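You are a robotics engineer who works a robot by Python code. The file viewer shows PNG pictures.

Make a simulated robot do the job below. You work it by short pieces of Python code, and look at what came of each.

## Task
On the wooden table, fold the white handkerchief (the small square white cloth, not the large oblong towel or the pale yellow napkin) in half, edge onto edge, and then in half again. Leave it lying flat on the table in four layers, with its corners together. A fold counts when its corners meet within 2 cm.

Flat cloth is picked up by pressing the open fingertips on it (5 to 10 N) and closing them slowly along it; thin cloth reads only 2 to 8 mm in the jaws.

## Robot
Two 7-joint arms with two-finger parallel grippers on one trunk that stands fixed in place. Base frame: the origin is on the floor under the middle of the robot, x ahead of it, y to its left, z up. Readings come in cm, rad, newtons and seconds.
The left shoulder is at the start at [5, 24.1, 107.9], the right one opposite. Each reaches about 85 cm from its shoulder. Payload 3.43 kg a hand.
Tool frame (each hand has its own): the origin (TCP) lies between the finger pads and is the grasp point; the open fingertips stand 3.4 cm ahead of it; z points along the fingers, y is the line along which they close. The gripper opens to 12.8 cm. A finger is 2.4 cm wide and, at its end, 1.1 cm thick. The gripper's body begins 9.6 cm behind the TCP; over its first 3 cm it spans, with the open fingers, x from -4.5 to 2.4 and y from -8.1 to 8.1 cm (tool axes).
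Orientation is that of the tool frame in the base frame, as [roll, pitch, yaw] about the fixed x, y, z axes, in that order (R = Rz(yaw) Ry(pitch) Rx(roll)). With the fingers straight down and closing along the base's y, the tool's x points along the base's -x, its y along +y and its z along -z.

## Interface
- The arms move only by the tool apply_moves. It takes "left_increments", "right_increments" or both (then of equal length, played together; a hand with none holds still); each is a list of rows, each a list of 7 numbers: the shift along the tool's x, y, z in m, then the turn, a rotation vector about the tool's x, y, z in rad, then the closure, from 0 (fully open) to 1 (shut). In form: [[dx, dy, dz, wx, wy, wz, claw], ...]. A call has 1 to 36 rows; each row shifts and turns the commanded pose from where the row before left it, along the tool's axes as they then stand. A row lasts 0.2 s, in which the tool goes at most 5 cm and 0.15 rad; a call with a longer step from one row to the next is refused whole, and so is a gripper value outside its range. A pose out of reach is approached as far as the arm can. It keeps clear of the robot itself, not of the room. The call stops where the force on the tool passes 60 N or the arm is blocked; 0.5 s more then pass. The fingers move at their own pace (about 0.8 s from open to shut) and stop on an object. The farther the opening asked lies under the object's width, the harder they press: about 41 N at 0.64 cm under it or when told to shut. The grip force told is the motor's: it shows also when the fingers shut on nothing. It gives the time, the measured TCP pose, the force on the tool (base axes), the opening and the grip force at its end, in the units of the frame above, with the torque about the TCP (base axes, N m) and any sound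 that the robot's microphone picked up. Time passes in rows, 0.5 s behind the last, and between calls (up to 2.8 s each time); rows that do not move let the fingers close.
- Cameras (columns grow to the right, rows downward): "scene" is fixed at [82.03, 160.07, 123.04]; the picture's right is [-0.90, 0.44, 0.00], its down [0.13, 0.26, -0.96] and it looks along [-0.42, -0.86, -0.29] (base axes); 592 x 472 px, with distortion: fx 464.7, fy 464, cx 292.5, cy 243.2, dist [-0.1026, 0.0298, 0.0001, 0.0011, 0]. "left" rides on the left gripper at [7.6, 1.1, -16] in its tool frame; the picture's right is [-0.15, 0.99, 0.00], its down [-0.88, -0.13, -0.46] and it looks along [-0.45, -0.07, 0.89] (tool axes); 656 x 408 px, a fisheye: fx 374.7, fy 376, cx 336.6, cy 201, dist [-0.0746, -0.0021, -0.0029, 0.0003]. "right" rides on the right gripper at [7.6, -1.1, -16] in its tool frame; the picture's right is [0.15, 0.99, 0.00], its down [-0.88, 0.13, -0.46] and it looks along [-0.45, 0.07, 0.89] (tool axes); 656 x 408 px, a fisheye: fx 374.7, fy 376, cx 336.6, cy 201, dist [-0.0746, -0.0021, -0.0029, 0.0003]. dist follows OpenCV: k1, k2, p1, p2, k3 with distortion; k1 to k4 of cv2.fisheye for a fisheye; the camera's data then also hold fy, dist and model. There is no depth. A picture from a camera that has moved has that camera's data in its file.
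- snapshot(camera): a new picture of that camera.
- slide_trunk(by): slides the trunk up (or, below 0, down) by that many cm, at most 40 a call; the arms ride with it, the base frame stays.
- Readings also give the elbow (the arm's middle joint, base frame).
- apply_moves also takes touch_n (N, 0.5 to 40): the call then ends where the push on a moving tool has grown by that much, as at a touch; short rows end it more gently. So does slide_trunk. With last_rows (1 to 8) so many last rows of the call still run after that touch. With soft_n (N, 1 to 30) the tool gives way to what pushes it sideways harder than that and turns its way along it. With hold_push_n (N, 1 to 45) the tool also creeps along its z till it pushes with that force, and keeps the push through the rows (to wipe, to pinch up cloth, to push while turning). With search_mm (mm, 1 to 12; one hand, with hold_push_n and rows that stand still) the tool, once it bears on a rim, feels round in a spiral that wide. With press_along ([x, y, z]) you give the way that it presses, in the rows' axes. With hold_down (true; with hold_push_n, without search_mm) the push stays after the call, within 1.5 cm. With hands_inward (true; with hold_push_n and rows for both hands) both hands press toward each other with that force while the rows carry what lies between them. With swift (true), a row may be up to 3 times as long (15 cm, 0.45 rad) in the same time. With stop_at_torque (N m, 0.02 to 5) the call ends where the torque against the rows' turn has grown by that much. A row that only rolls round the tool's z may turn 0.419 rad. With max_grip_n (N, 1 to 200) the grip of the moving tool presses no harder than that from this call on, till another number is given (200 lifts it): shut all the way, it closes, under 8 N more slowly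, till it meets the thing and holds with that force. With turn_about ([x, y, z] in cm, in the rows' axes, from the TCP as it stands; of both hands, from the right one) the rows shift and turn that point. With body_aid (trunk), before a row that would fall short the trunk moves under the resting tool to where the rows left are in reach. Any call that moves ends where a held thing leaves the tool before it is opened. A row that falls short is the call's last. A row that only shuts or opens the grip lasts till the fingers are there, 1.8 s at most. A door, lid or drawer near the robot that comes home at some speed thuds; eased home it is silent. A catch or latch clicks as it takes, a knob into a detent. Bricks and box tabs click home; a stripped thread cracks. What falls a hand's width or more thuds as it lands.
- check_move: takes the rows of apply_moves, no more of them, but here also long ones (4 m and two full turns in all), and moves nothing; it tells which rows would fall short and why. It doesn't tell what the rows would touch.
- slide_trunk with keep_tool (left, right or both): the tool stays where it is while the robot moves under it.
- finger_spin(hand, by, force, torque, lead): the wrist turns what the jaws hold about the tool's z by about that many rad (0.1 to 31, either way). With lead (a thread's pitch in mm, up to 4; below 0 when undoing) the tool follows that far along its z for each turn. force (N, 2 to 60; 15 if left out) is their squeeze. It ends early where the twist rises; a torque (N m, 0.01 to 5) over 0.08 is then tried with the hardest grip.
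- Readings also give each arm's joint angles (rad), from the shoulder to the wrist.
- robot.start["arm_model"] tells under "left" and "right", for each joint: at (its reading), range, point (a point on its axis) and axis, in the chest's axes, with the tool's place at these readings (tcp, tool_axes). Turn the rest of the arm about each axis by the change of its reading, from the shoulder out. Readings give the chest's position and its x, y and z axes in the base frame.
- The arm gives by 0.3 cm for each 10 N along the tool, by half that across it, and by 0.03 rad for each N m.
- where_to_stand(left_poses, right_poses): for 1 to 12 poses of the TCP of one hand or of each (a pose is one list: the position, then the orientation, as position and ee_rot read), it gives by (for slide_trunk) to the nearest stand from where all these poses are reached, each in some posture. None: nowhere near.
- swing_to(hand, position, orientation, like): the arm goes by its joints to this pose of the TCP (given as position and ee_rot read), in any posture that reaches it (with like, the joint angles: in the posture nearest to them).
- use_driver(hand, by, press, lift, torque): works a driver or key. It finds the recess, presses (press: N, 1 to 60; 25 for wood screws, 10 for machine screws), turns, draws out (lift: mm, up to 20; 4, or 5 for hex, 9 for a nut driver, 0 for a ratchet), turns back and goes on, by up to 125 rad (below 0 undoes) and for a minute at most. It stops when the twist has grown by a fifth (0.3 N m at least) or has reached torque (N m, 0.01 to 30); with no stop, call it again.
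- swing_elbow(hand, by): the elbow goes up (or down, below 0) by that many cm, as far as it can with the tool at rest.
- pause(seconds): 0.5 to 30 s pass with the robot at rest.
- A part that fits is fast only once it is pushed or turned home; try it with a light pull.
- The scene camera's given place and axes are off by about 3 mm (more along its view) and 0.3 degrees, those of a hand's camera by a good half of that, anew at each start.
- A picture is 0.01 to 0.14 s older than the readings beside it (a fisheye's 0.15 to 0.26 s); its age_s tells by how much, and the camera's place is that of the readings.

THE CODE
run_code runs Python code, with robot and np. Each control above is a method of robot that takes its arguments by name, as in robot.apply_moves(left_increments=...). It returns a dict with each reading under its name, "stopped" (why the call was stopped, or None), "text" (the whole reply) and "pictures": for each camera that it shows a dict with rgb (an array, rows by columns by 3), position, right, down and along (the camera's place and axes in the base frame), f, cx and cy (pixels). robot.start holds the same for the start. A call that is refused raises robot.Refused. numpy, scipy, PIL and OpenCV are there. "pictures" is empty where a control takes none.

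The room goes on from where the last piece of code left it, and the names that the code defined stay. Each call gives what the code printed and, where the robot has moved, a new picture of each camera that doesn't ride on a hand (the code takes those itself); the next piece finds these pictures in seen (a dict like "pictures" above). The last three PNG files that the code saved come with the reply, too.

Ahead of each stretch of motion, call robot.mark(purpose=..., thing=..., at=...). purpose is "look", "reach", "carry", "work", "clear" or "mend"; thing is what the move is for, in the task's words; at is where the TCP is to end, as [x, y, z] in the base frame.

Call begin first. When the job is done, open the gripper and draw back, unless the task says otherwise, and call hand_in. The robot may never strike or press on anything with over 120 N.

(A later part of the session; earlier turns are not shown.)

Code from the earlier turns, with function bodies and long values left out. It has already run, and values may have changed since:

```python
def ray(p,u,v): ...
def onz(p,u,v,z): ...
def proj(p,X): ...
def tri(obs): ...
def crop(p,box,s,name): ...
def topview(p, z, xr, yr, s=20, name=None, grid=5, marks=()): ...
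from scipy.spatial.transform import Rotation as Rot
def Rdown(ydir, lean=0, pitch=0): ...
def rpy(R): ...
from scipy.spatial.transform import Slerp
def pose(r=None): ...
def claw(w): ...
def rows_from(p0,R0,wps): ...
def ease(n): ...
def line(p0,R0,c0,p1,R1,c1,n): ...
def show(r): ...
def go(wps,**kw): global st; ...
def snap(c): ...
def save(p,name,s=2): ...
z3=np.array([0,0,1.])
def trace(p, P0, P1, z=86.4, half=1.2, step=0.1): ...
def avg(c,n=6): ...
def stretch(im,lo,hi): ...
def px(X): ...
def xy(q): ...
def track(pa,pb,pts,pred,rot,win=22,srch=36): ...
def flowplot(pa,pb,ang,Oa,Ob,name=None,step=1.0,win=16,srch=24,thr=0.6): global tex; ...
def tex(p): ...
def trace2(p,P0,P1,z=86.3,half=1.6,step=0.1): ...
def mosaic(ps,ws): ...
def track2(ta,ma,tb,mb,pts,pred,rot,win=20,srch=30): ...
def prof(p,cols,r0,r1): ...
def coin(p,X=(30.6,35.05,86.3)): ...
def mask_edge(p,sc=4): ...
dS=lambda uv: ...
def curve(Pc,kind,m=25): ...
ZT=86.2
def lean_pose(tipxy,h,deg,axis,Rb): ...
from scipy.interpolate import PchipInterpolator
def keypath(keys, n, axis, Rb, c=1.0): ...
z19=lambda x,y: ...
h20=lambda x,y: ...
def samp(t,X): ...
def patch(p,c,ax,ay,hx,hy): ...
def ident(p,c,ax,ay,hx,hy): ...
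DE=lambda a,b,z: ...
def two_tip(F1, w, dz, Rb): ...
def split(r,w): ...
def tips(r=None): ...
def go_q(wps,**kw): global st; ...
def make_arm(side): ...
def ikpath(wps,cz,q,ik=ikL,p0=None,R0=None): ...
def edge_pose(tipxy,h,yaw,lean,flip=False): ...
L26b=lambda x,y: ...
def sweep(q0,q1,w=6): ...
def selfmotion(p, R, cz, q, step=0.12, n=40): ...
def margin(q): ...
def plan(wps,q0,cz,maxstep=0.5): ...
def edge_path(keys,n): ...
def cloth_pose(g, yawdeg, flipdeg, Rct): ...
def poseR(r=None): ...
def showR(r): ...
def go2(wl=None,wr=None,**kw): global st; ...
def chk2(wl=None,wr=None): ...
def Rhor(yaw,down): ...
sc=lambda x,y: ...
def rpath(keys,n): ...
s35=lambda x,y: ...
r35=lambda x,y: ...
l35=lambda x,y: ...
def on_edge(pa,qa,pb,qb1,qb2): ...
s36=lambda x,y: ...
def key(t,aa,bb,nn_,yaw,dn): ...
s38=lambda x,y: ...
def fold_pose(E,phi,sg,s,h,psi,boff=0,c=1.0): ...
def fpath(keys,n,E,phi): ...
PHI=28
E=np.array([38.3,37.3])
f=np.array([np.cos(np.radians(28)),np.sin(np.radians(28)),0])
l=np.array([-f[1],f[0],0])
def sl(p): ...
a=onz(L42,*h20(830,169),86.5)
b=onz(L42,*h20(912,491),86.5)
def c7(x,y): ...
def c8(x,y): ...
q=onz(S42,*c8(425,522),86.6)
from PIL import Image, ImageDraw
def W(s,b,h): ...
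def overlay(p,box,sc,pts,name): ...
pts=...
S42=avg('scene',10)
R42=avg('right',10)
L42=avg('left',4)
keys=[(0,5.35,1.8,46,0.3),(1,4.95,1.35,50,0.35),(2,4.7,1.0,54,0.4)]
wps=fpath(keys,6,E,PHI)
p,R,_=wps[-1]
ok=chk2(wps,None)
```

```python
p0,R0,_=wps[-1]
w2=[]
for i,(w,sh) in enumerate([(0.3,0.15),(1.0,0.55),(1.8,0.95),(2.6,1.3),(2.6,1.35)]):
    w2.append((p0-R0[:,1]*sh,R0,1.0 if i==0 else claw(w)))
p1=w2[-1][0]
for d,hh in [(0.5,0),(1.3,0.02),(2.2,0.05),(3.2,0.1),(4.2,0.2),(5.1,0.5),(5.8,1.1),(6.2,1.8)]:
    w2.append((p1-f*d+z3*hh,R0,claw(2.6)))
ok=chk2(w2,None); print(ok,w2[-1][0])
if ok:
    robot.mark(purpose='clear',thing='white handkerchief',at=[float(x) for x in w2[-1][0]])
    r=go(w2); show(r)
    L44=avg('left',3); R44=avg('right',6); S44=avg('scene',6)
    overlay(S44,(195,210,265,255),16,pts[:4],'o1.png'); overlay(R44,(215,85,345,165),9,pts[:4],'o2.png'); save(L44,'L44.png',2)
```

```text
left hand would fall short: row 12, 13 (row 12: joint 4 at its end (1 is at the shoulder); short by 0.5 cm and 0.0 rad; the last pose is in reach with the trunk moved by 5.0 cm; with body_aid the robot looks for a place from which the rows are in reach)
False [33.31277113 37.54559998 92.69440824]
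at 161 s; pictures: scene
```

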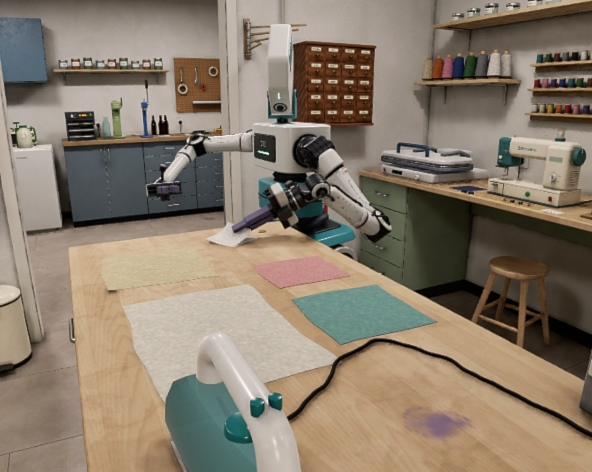

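```python
tipl=np.array([0,1.3+0.5,3.4])
def wd(d,hh,yaw,pit):
    T=p1+R0@tipl-f*d+z3*hh
    R=Rot.from_rotvec(z3*np.radians(yaw)).as_matrix()@Rot.from_rotvec(l*np.radians(pit)).as_matrix()@R0
    return (T-R@tipl,R,claw(2.6))
w3=w2[:5]+[wd(*a) for a in [(0.5,0,0,0),(1.3,0.02,0,0),(2.2,0.05,-1,0.5),(3.2,0.1,-2.5,1.5),(4.2,0.2,-4.5,3),(5.1,0.5,-7,5),(5.7,1.1,-9.5,8),(5.9,1.8,-11,10)]]
print(w3[-1][1][:,2],R0[:,2])
ok=chk2(w3,None); print(ok,w3[-1][0])
if ok:
    robot.mark(purpose='clear',thing='white handkerchief',at=[float(x) for x in w3[-1][0]])
    r=go(w3); show(r)
    L44=avg('left',3); R44=avg('right',6); S44=avg('scene',6)
    overlay(S44,(195,210,265,255),16,pts[:4],'o1.png'); overlay(R44,(215,85,345,165),9,pts[:4],'o2.png'); save(L44,'L44.png',2)
```

```text
[ 0.69889839 -0.45009786 -0.55583537] [ 0.84996217 -0.26698727 -0.45418289]
every row is in reach
True [34.39533636 38.19087651 92.83418113]
stopped None; clock 164.1; left_position [34.45, 38.17, 92.81]; left_ee_rot [-2.255, -0.478, -1.792]; left_wrist_force [-0.1, 0.1, 0.3]; left_torque [0.01, 0.01, -0.02]; left_width 2.6; left_grip_force 0.1; left_joint angles [-0.545, 0.716, 1.079, 2.323, 1.691, -1.395, 1.676]; left_elbow [-5.75, 45.58, 87.89]; chest position [0.03, -0.03, 107.38]; 
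stopped None; clock 164.1; left_position [34.45, 38.17, 92.81]; left_ee_rot [-2.255, -0.478, -1.792]; left_wrist_force [-0.1, 0.1, 0.3]; left_torque [0.01, 0.01, -0.02]; left_width 2.6; left_grip_force 0.1; left_joint angles [-0.545, 0.716, 1.079, 2.323, 1.691, -1.395, 1.676]; left_elbow [-5.75, 45.58, 87.89]; chest position [0.03, -0.03, 107.38];
at 164 s; pictures: scene, o1.png, o2.png, L44.png
```

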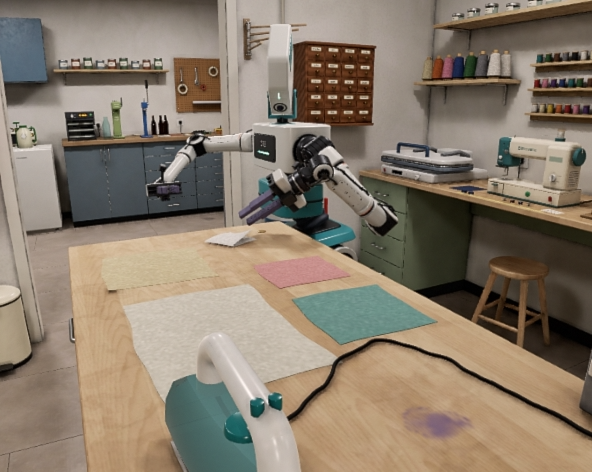

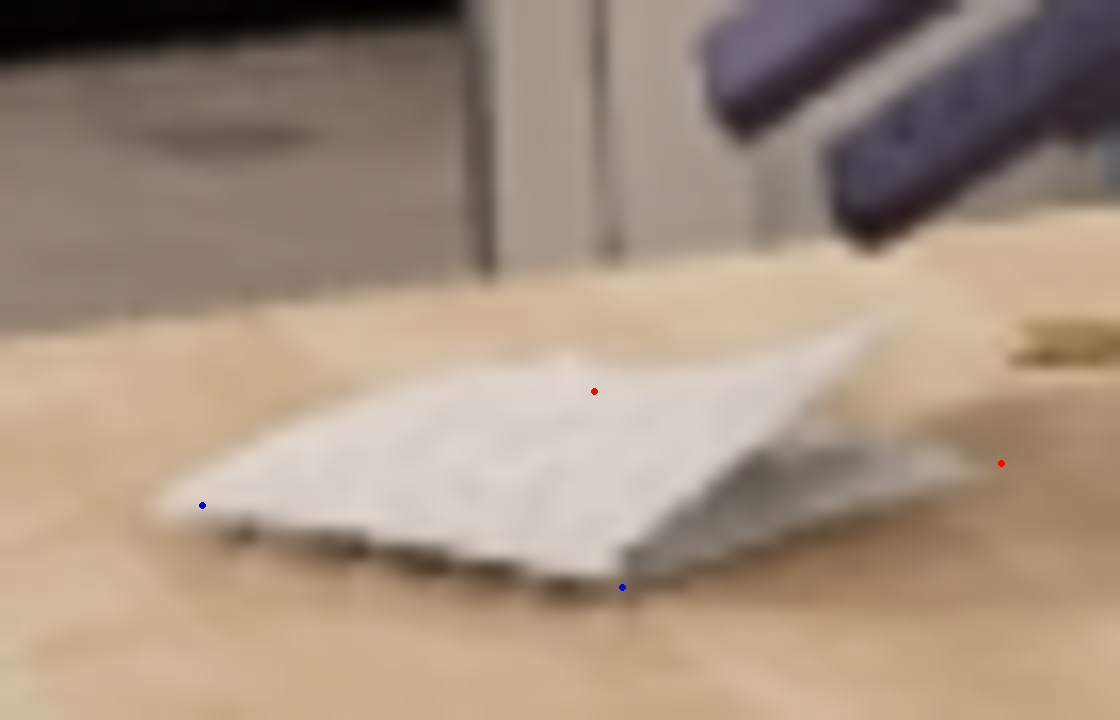

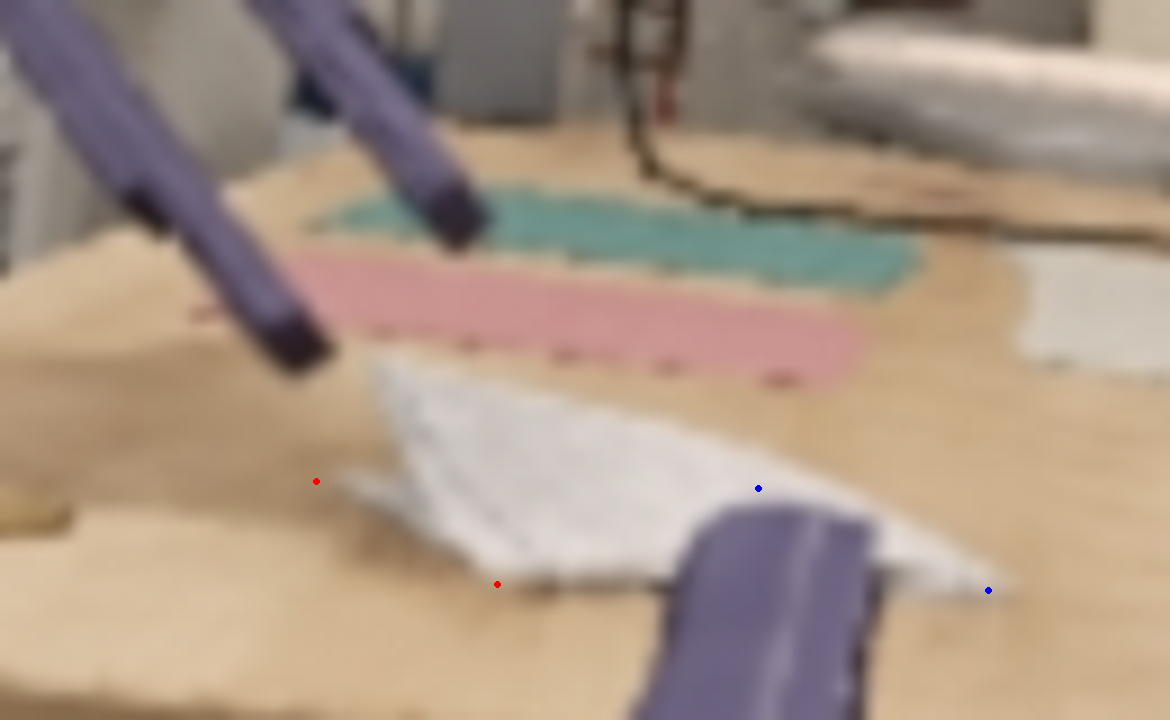

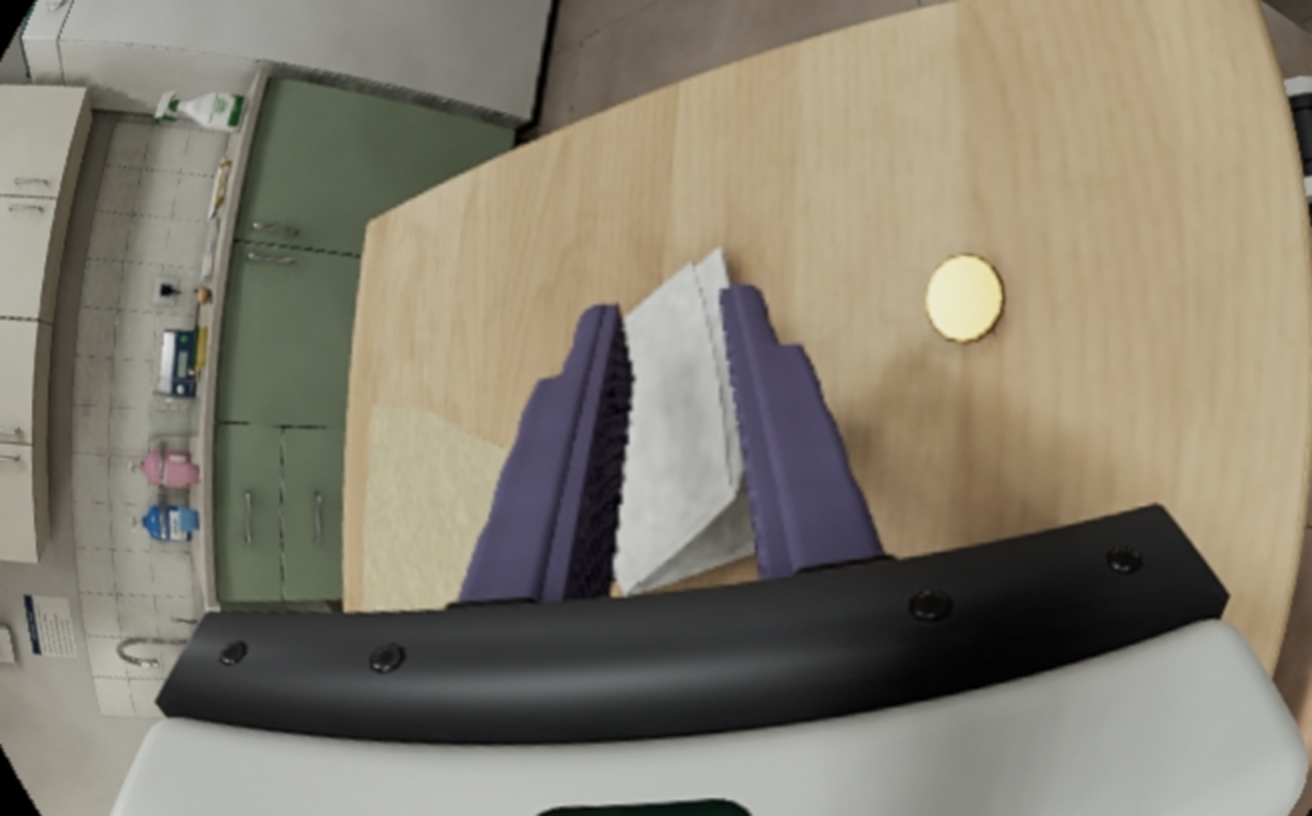

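```python
r=robot.pause(seconds=3)
L45=avg('left',4); R45=avg('right',8); S45=avg('scene',10)
overlay(S45,(195,210,265,255),16,pts[:4],'o1.png'); overlay(R45,(215,85,345,165),9,pts[:4],'o2.png'); overlay(L45,(280,100,420,310),5,pts[:4],'o3.png')
```

```text
at 167 s; pictures: scene, o1.png, o2.png, o3.png
```

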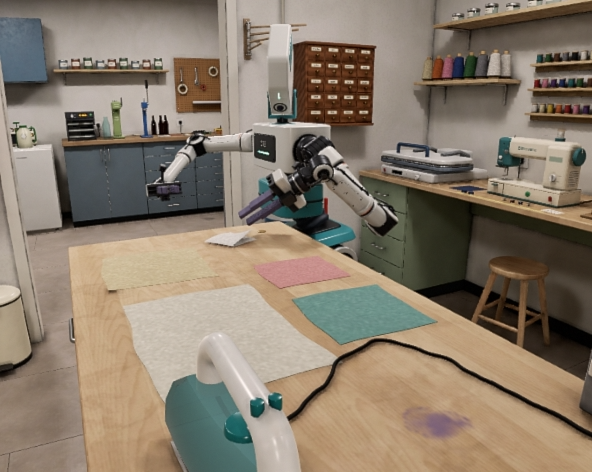

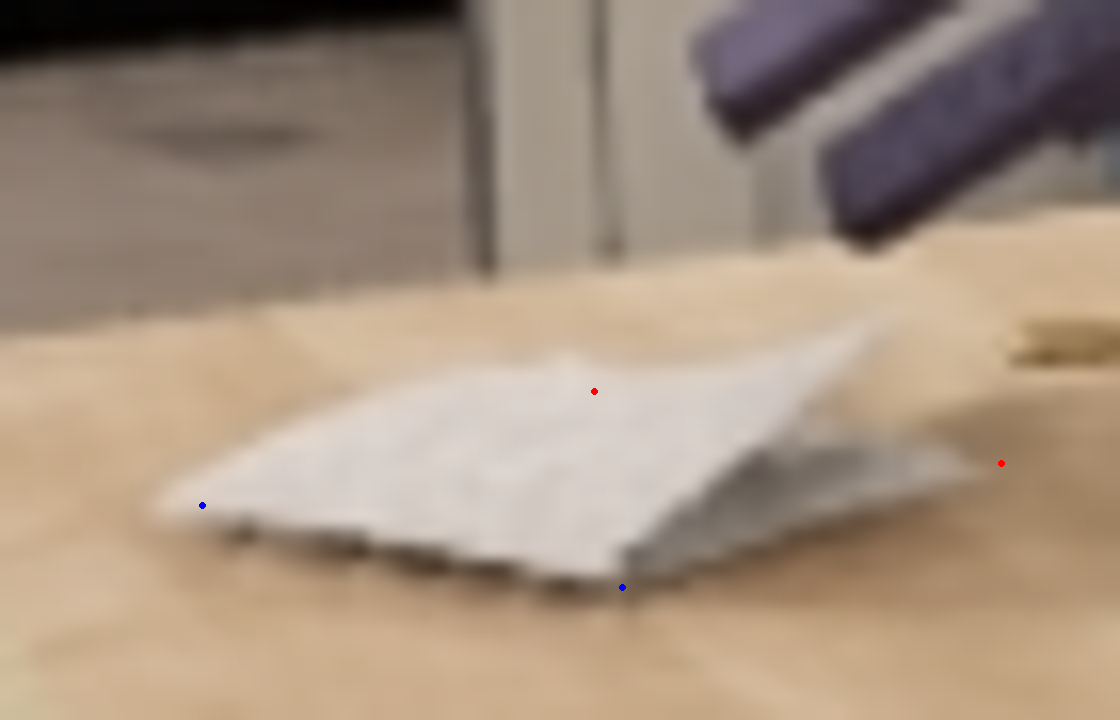

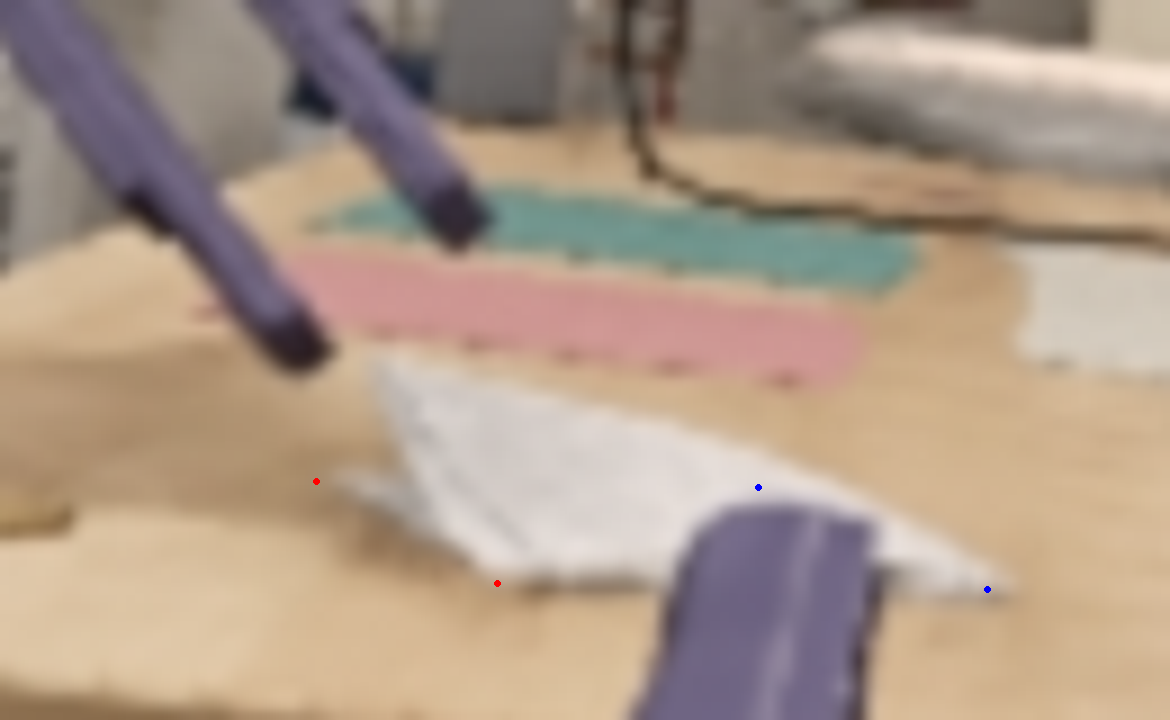

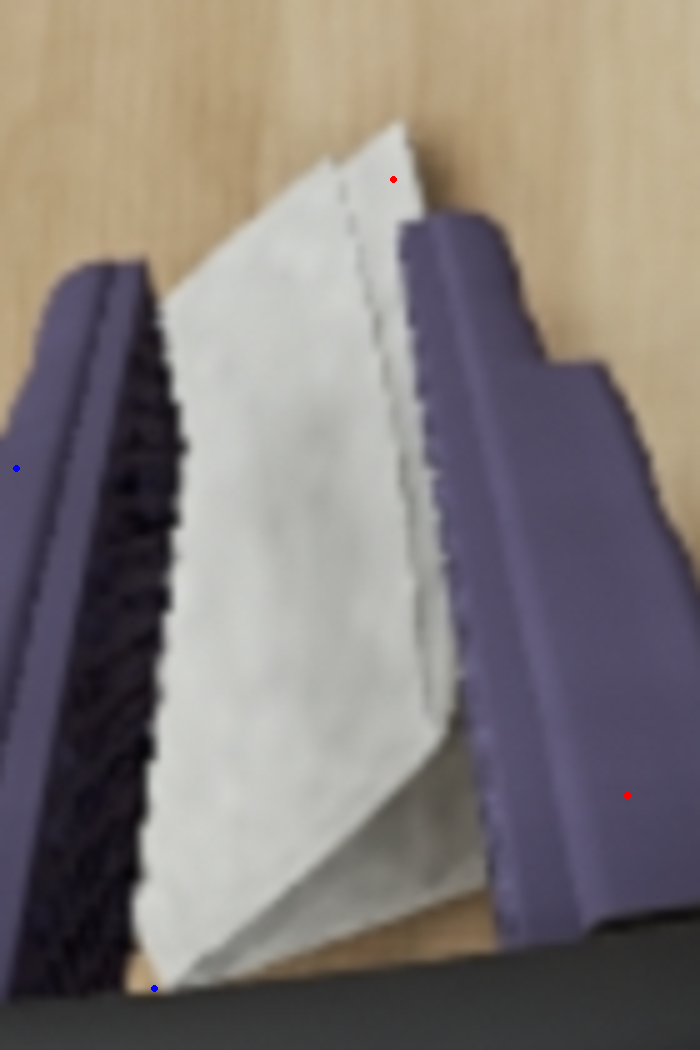

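```python
cS=lambda x,y:(195+x/16-.5,210+y/16-.5)
cR=lambda x,y:(215+x/9-.5,85+y/9-.5)
cL=lambda x,y:(280+x/5-.5,100+y/5-.5)
def T(name,obs):
    q=tri(obs); print(name,np.round(q[0],2),q[1],sl(q[0])); return q[0]
T('raised fold corner',[(L45,*cL(440,740)),(S45,*cS(900,312)),(R45,*cR(368,352))])
T('centre vertex',[(L45,*cL(168,990)),(S45,*cS(615,585))])
T('inner open corner',[(L45,*cL(402,122)),(R45,*cR(482,572)),(S45,*cS(568,352))])
T('outer open corner',[(L45,*cL(328,158)),(R45,*cR(535,552))])
T('hinge2 open',[(S45,*cS(148,505)),(R45,*cR(1020,590))])
T('low fold corner',[(S45,*cS(978,470)),(R45,*cR(330,472))])
for z in (86.4,86.7,87.0): print(z,sl(onz(L45,*cL(402,122),z)),sl(onz(L45,*cL(328,158),z)),sl(onz(L45,*cL(168,990),z)))
```

```text
raised fold corner [36.02 40.78 89.18] [0.35, 0.42, 0.22] [-0.38  4.15  2.98]
centre vertex [43.61 46.09 86.52] [0.15, 0.15] [8.81 5.27 0.32]
inner open corner [39.77 32.9  86.84] [0.28, 0.09, 0.31] [-0.77 -4.57  0.64]
outer open corner [40.5  33.58 87.19] [0.01, 0.01] [ 0.19 -4.32  0.99]
hinge2 open [49.33 37.84 86.68] [0.15, 0.15] [ 9.99 -4.7   0.48]
low fold corner [35.29 41.67 86.57] [0.17, 0.17] [-0.6   5.28  0.37]
86.4 [-0.65 -4.57  0.2 ] [ 0.86 -4.93  0.2 ] [8.79 5.37 0.2 ]
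86.7 [-0.88 -4.35  0.5 ] [ 0.6  -4.69  0.5 ] [8.4  5.43 0.5 ]
87.0 [-1.11 -4.12  0.8 ] [ 0.34 -4.46  0.8 ] [8.01 5.49 0.8 ]
at 167 s; pictures: none, as the robot has not moved
```

```python
pc,Rc,_=w3[-1]
print('tip centre',sl(pc+3.4*Rc[:,2]))
def press_R(lean):
    R=np.column_stack([-l,-f,-z3]); 
    return Rot.from_rotvec(-f*np.radians(lean)).as_matrix()@R
print(np.linalg.det(press_R(0)),press_R(20)[:,2],-l)
def tip_path(p0,R0,tips_,R1,n,c0,c1):
    t0=p0+3.4*R0[:,2]
    P=np.array([t0]+tips_); d=np.r_[0,np.cumsum(np.linalg.norm(np.diff(P,axis=0),axis=1))]; d/=d[-1]
    ip=PchipInterpolator(d,P); S=Slerp([0,1],Rot.from_matrix([R0,R1])); out=[]
    for t in ease(n):
        R=S(min(1,float(t))).as_matrix(); out.append((ip(t)-3.4*R[:,2],R,c0+(c1-c0)*t))
    return out
for lean in (0,10,20):
    w4=tip_path(pc,Rc,[W(-0.5,2.6,5.6),W(2.0,3.3,5.5),W(2.7,3.4,4.6)],press_R(lean),12,claw(2.6),claw(2.6))
    w5=[(W(2.7-0.3*t,3.4+0.5*t,4.6-4*t)-3.4*press_R(lean)[:,2],press_R(lean),claw(2.6)) for t in np.linspace(0.2,1,5)]
    print(lean,chk2(w4+w5,None))
```

```text
tip centre [-1.65  0.15  4.74]
1.0000000000000002 [ 0.16056873 -0.30198586 -0.93969262] [ 0.46947156 -0.88294759 -0.        ]
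every row is in reach
0 True
every row is in reach
10 True
every row is in reach
20 True
at 167 s; pictures: scene
```

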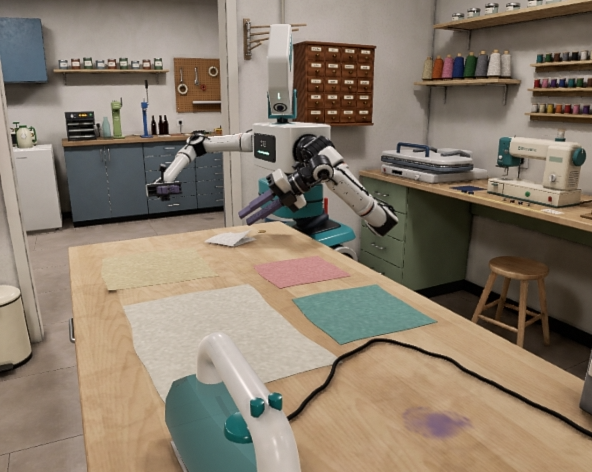

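```python
RP=press_R(0)
w4=tip_path(pc,Rc,[W(-0.5,2.4,5.6),W(2.0,3.2,5.4),W(2.7,3.4,4.4)],RP,13,claw(2.6),claw(2.6))
if chk2(w4,None):
    robot.mark(purpose='reach',thing='white handkerchief',at=[float(x) for x in w4[-1][0]])
    r=go(w4); show(r)
    L46=avg('left',4); save(L46,'L46.png',2)
    topview(L46,86.7,(32,52),(29,49),s=40,name='top46.png')
```

```text
every row is in reach
stopped None; clock 170.0; left_position [39.21, 41.47, 94.13]; left_ee_rot [3.139, 0.003, -1.073]; left_wrist_force [-0.5, 0.0, 0.1]; left_torque [0.02, -0.01, -0.02]; left_width 2.6; left_grip_force 0.1; left_joint angles [-0.717, 1.826, 0.908, 1.857, 1.805, -1.684, 2.552]; left_elbow [12.25, 53.84, 113.71]; chest position [-0.08, -0.04, 107.58]; 
stopped None; clock 170.0; left_position [39.21, 41.47, 94.13]; left_ee_rot [3.139, 0.003, -1.073]; left_wrist_force [-0.5, 0.0, 0.1]; left_torque [0.02, -0.01, -0.02]; left_width 2.6; left_grip_force 0.1; left_joint angles [-0.717, 1.826, 0.908, 1.857, 1.805, -1.684, 2.552]; left_elbow [12.25, 53.84, 113.71]; chest position [-0.08, -0.04, 107.58];
at 170 s; pictures: scene, L46.png, top46.png
```

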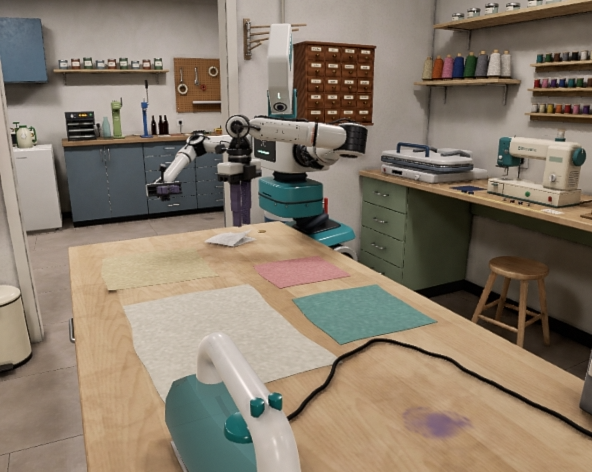

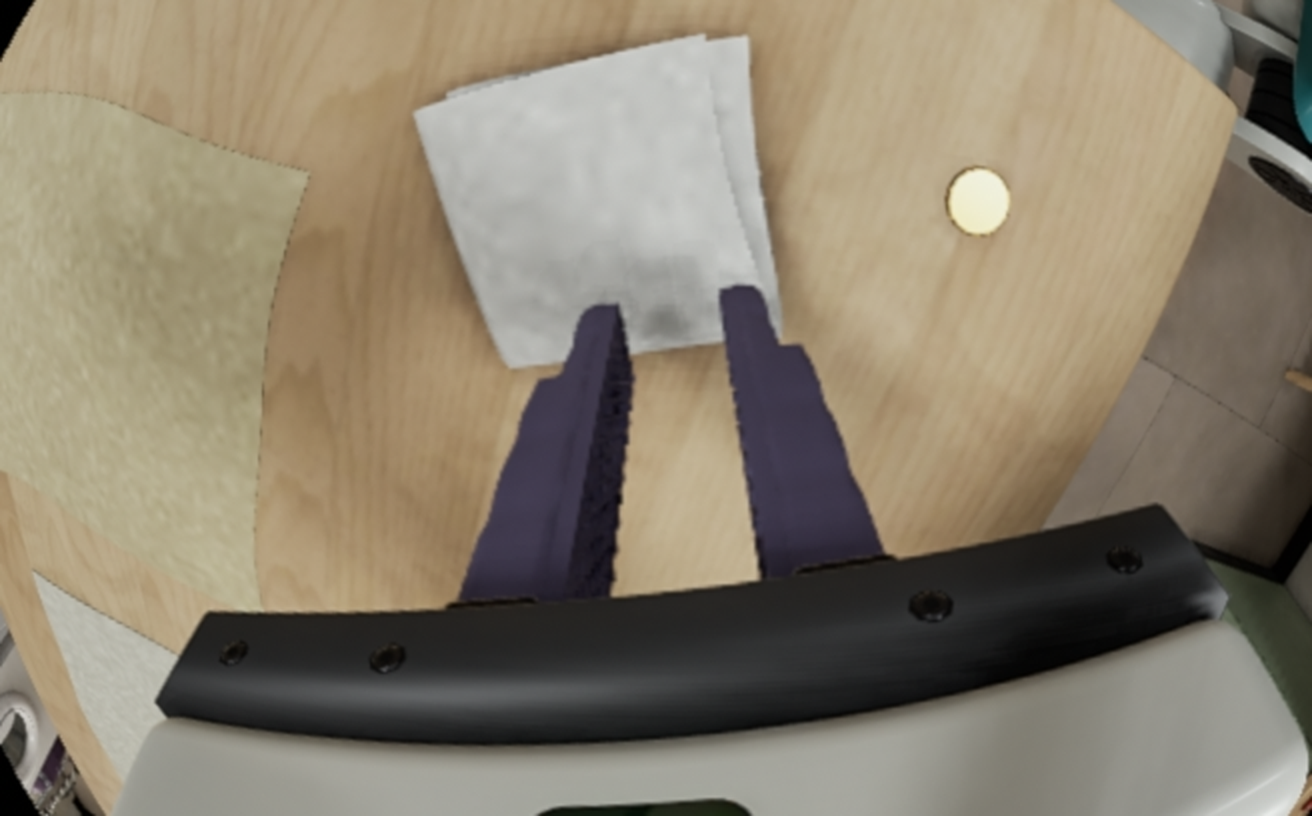

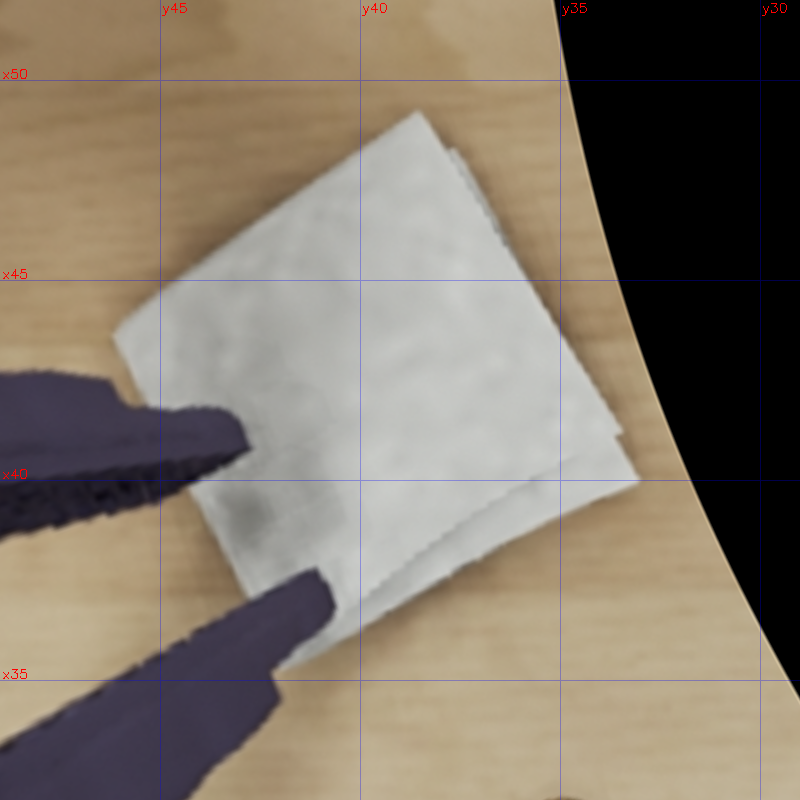

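```python
w5=[(W(*q)-3.4*RP[:,2],RP,claw(2.6)) for q in [(2.7,3.4,3.5),(2.68,3.45,2.7),(2.6,3.6,2.1),(2.53,3.72,1.6),(2.48,3.8,1.2),(2.46,3.84,0.9),(2.45,3.85,0.65),(2.45,3.85,0.45),(2.45,3.85,0.3)]]
if chk2(w5,None):
    robot.mark(purpose='work',thing='white handkerchief',at=[float(x) for x in w5[-3][0]])
    r=go(w5,touch_n=6); show(r)
    L47=avg('left',3); R47=avg('right',8); S47=avg('scene',8)
    overlay(S47,(195,210,265,255),16,pts[:4],'o1.png'); overlay(R47,(215,85,345,165),9,pts[:4],'o2.png'); save(L47,'L47.png',2)
```

```text
every row is in reach
stopped stopped in row 9 (left hand): the force on the tool changed by as much as was asked; the commanded pose now lies on the row's line, as far along as the tool got; clock 172.9; left_position [38.53, 41.88, 90.2]; left_ee_rot [-3.138, -0.006, -1.09]; left_wrist_force [-0.6, 0.3, 2.9]; left_torque [0.0, -0.06, 0.0]; left_width 2.6; left_grip_force 0.2; left_joint angles [-0.747, 1.765, 0.852, 1.915, 1.737, -1.604, 2.536]; left_elbow [11.08, 54.24, 112.17]; chest position [-0.1, -0.05, 107.57]; 
stopped stopped in row 9 (left hand): the force on the tool changed by as much as was asked; the commanded pose now lies on the row's line, as far along as the tool got; clock 172.9; left_position [38.53, 41.88, 90.2]; left_ee_rot [-3.138, -0.006, -1.09]; left_wrist_force [-0.6, 0.3, 2.9]; left_torque [0.0, -0.06, 0.0]; left_width 2.6; left_grip_force 0.2; left_joint angles [-0.747, 1.765, 0.852, 1.915, 1.737, -1.604, 2.536]; left_elbow [11.08, 54.24, 112.17]; chest position [-0.1, -0.05, 107.57];
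at 173 s; pictures: scene, o1.png, o2.png, L47.png
```

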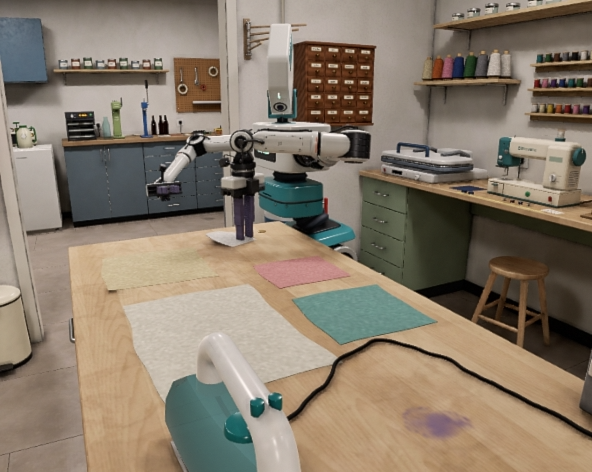

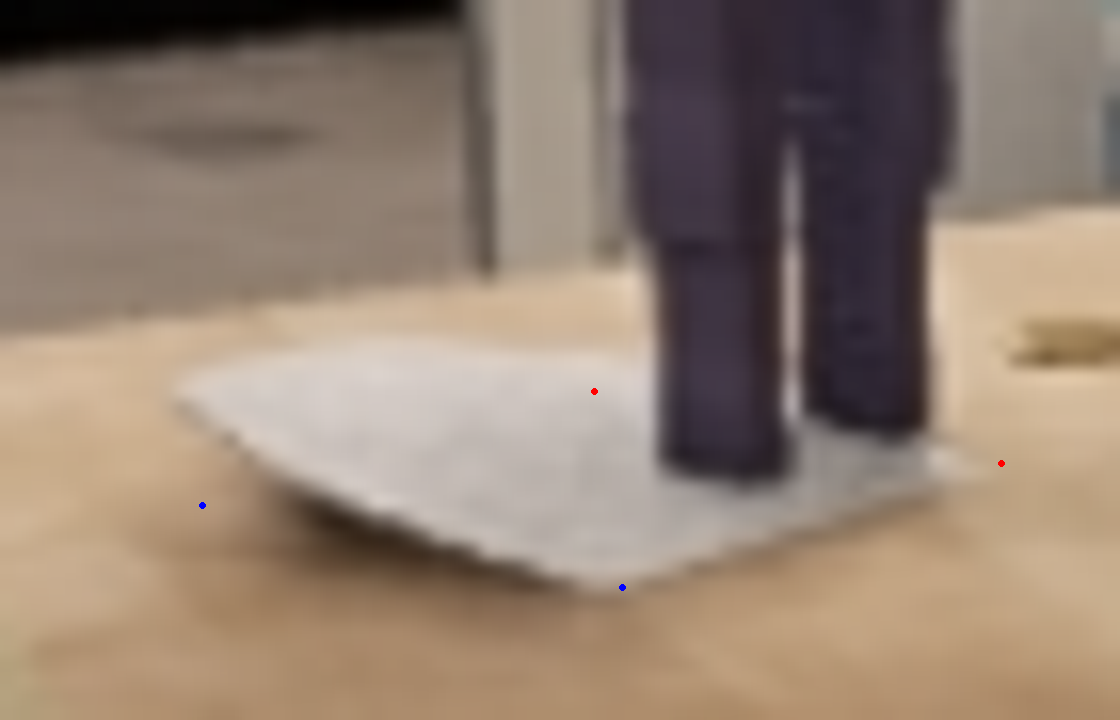

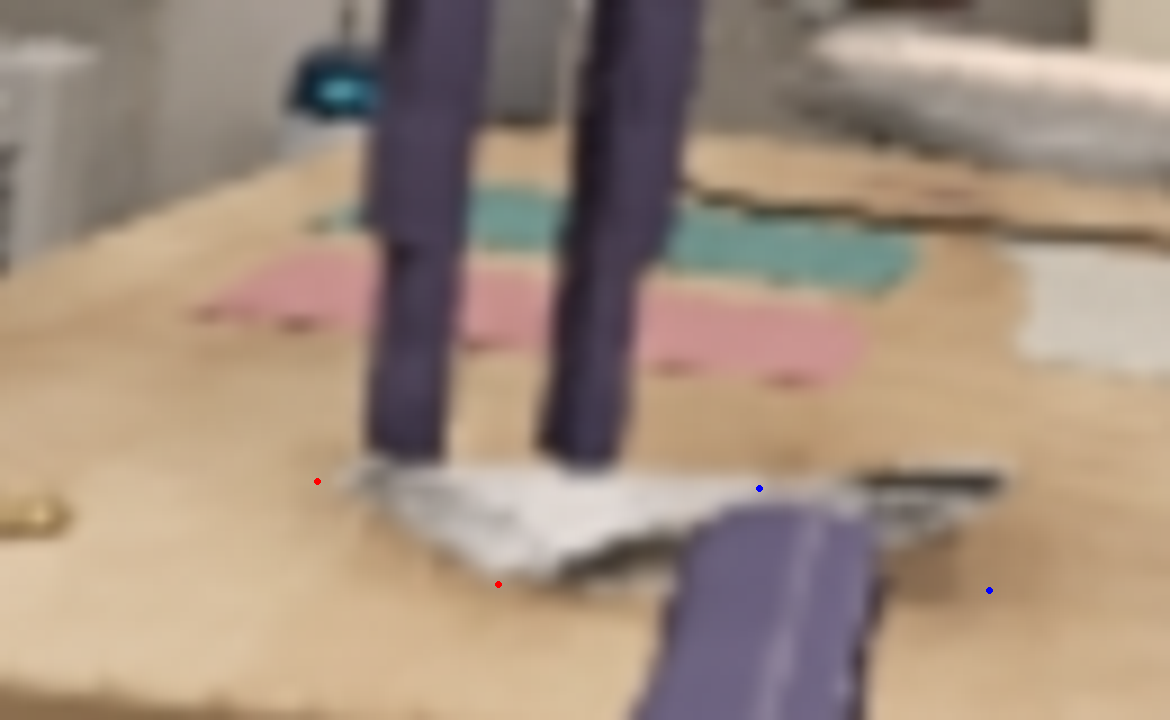

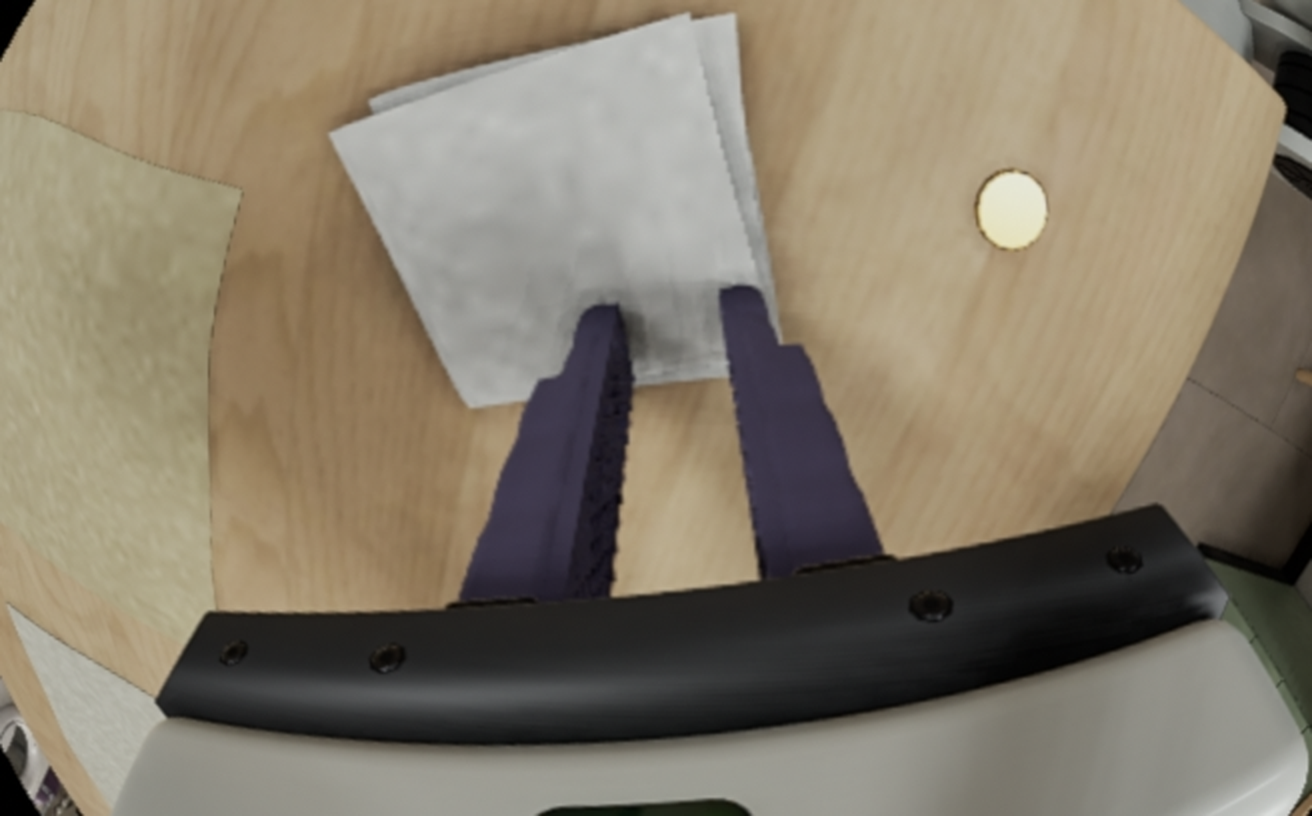

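```python
pn,Rn=pose()
w6=[(np.array([38.5,41.88,90.1])+z3*d,RP,claw(2.6)) for d in (0.25,0.6,1.1,1.7,2.4,3.1,3.7,4.0)]
print(w5[-1][0])
robot.mark(purpose='clear',thing='white handkerchief',at=[float(x) for x in w6[-1][0]])
r=go(w6); show(r)
L48=avg('left',3); R48=avg('right',8); S48=avg('scene',8)
overlay(S48,(195,210,265,255),16,pts[:4],'o1.png'); overlay(R48,(215,85,345,165),9,pts[:4],'o2.png'); save(L48,'L48.png',2)
```

```text
[38.65575609 41.84955356 89.9       ]
stopped None; clock 175.0; left_position [38.55, 41.93, 93.95]; left_ee_rot [3.139, 0.002, -1.084]; left_wrist_force [0.5, 0.6, 0.6]; left_torque [-0.02, 0.02, -0.01]; left_width 2.6; left_grip_force 0.0; left_joint angles [-0.679, 1.801, 0.878, 1.874, 1.799, -1.693, 2.538]; left_elbow [11.69, 53.87, 113.19]; chest position [-0.08, -0.04, 107.58]; 
stopped None; clock 175.0; left_position [38.55, 41.93, 93.95]; left_ee_rot [3.139, 0.002, -1.084]; left_wrist_force [0.5, 0.6, 0.6]; left_torque [-0.02, 0.02, -0.01]; left_width 2.6; left_grip_force 0.0; left_joint angles [-0.679, 1.801, 0.878, 1.874, 1.799, -1.693, 2.538]; left_elbow [11.69, 53.87, 113.19]; chest position [-0.08, -0.04, 107.58];
at 175 s; pictures: scene, o1.png, o2.png, L48.png
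```

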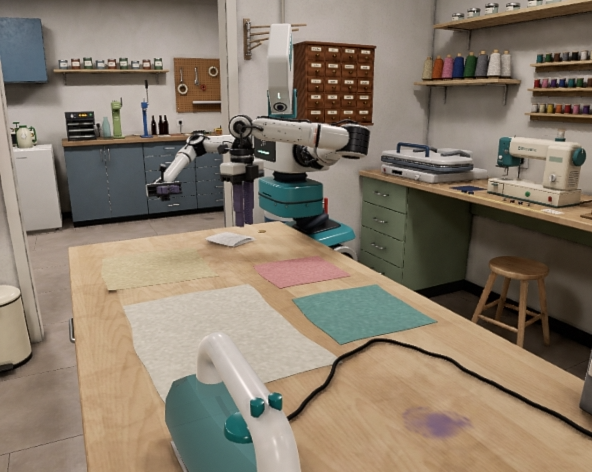

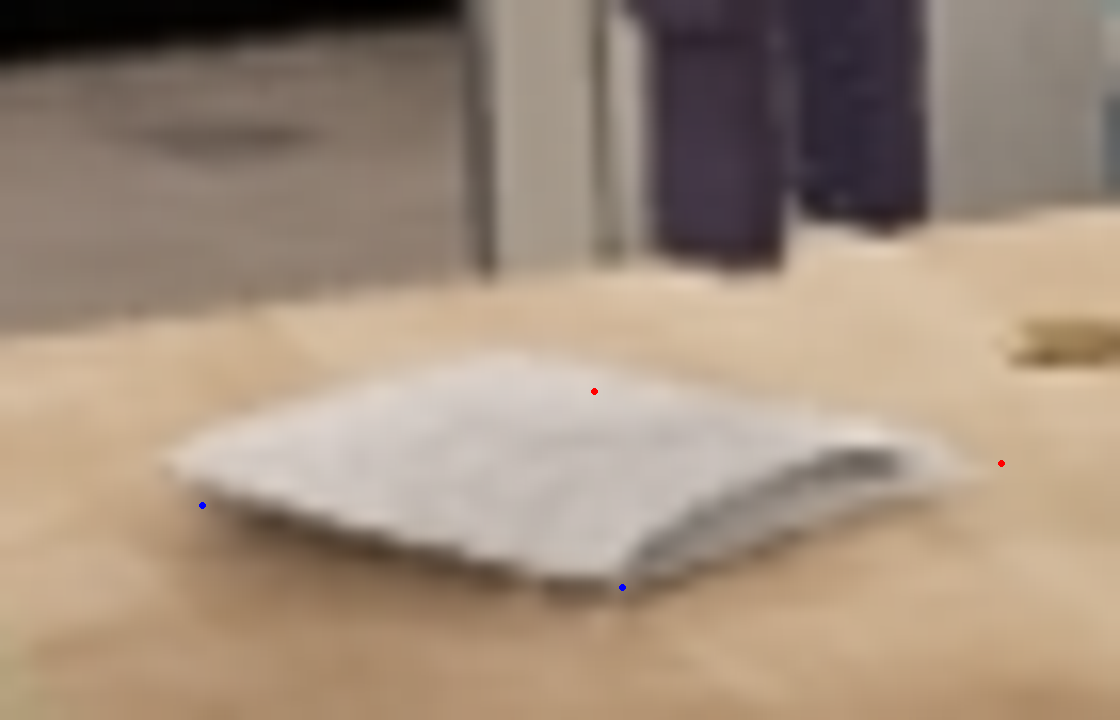

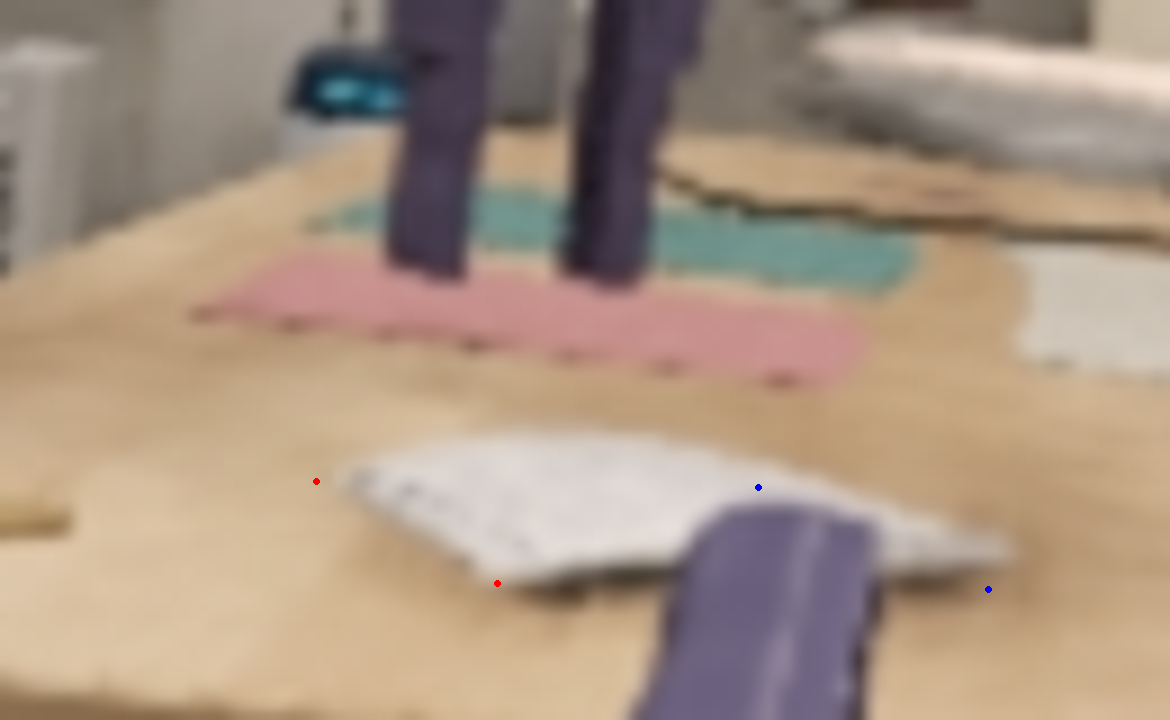

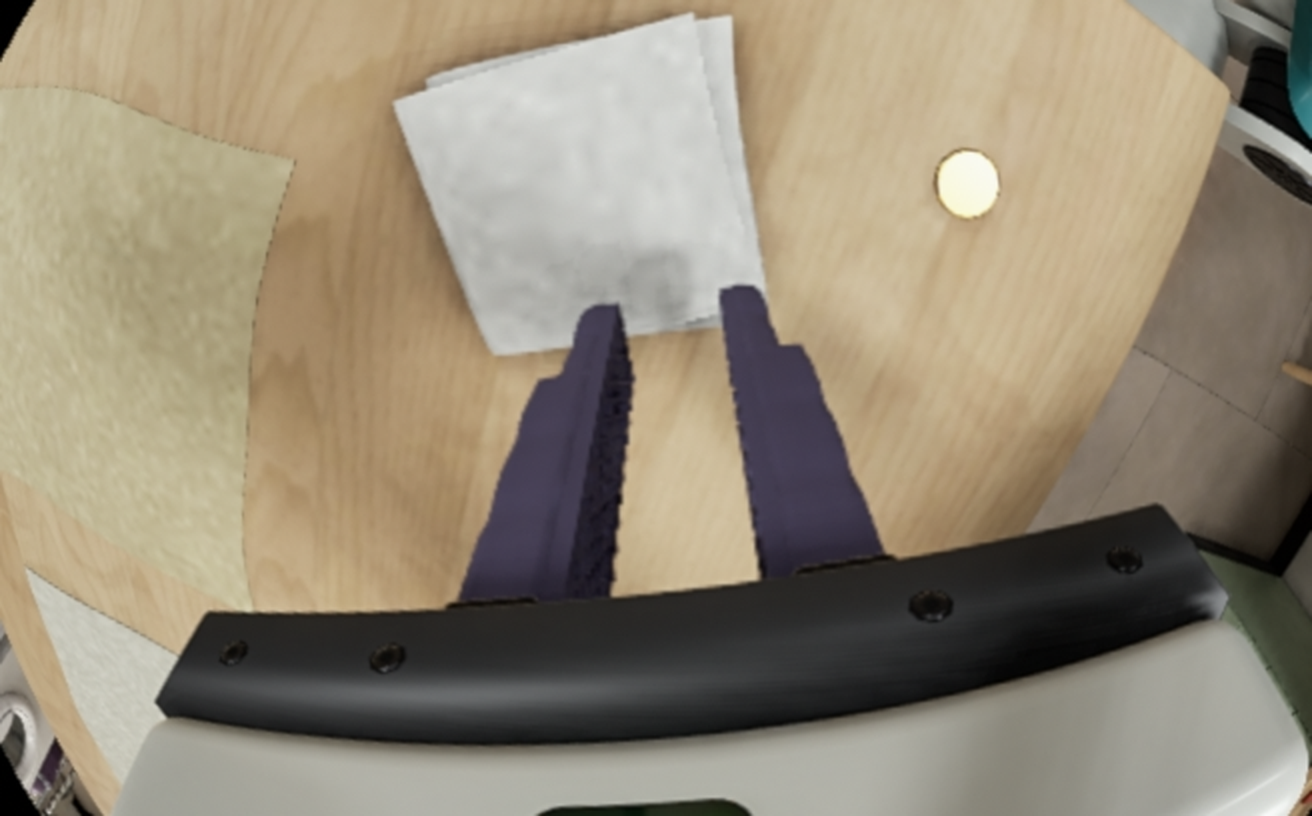

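```python
L48=avg('left',8); R48=avg('right',16); S48=avg('scene',16)
overlay(L48,(300,0,390,60),12,[],'c1.png')
overlay(R48,(245,120,340,160),13,[],'c2.png')
overlay(S48,(200,225,262,252),20,[],'c3.png')
T('outer open corner',[(L48,*h20(693,14)),(R48,*cR(548,555))])
T('inner open corner',[(L48,*h20(732,17)),(R48,*cR(488,580))])
T('hinge2 open outer',[(L48,*h20(393,102)),(S48,*cS(160,462)),(R48,*cR(1020,548))])
T('centre',[(L48,*h20(495,355)),(S48,*cS(612,585))])
for z in (86.4,86.7,87.0): print(z,sl(onz(L48,*h20(693,14),z)),sl(onz(L48,*h20(732,17),z)))
for h in (0.3,1,1.5,2): 
    print(h,[ (np.round((proj(S48,W(4.2,5.2,h))[0]-[195,210]+.5)*16)), np.round((proj(R48,W(4.2,5.2,h))[0]-[215,85]+.5)*9)])
```

```text
outer open corner [40.88 33.45 87.19] [0.13, 0.13] [ 0.47 -4.6   0.99]
inner open corner [39.82 33.11 86.69] [0.04, 0.04] [-0.63 -4.41  0.49]
hinge2 open outer [49.18 38.57 87.47] [0.14, 0.23, 0.11] [10.2  -3.99  1.27]
centre [43.72 46.3  86.71] [0.12, 0.12] [9.01 5.4  0.51]
86.4 [ 0.56 -4.69  0.2 ] [-0.61 -4.44  0.2 ]
86.7 [ 0.57 -4.67  0.5 ] [-0.59 -4.43  0.5 ]
87.0 [ 0.58 -4.66  0.8 ] [-0.56 -4.42  0.8 ]
0.3 [array([802., 529.]), array([556., 487.])]
1 [array([800., 490.]), array([560., 454.])]
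1.5 [array([800., 462.]), array([562., 430.])]
2 [array([799., 434.]), array([565., 407.])]
at 175 s; pictures: c1.png, c2.png, c3.png
```

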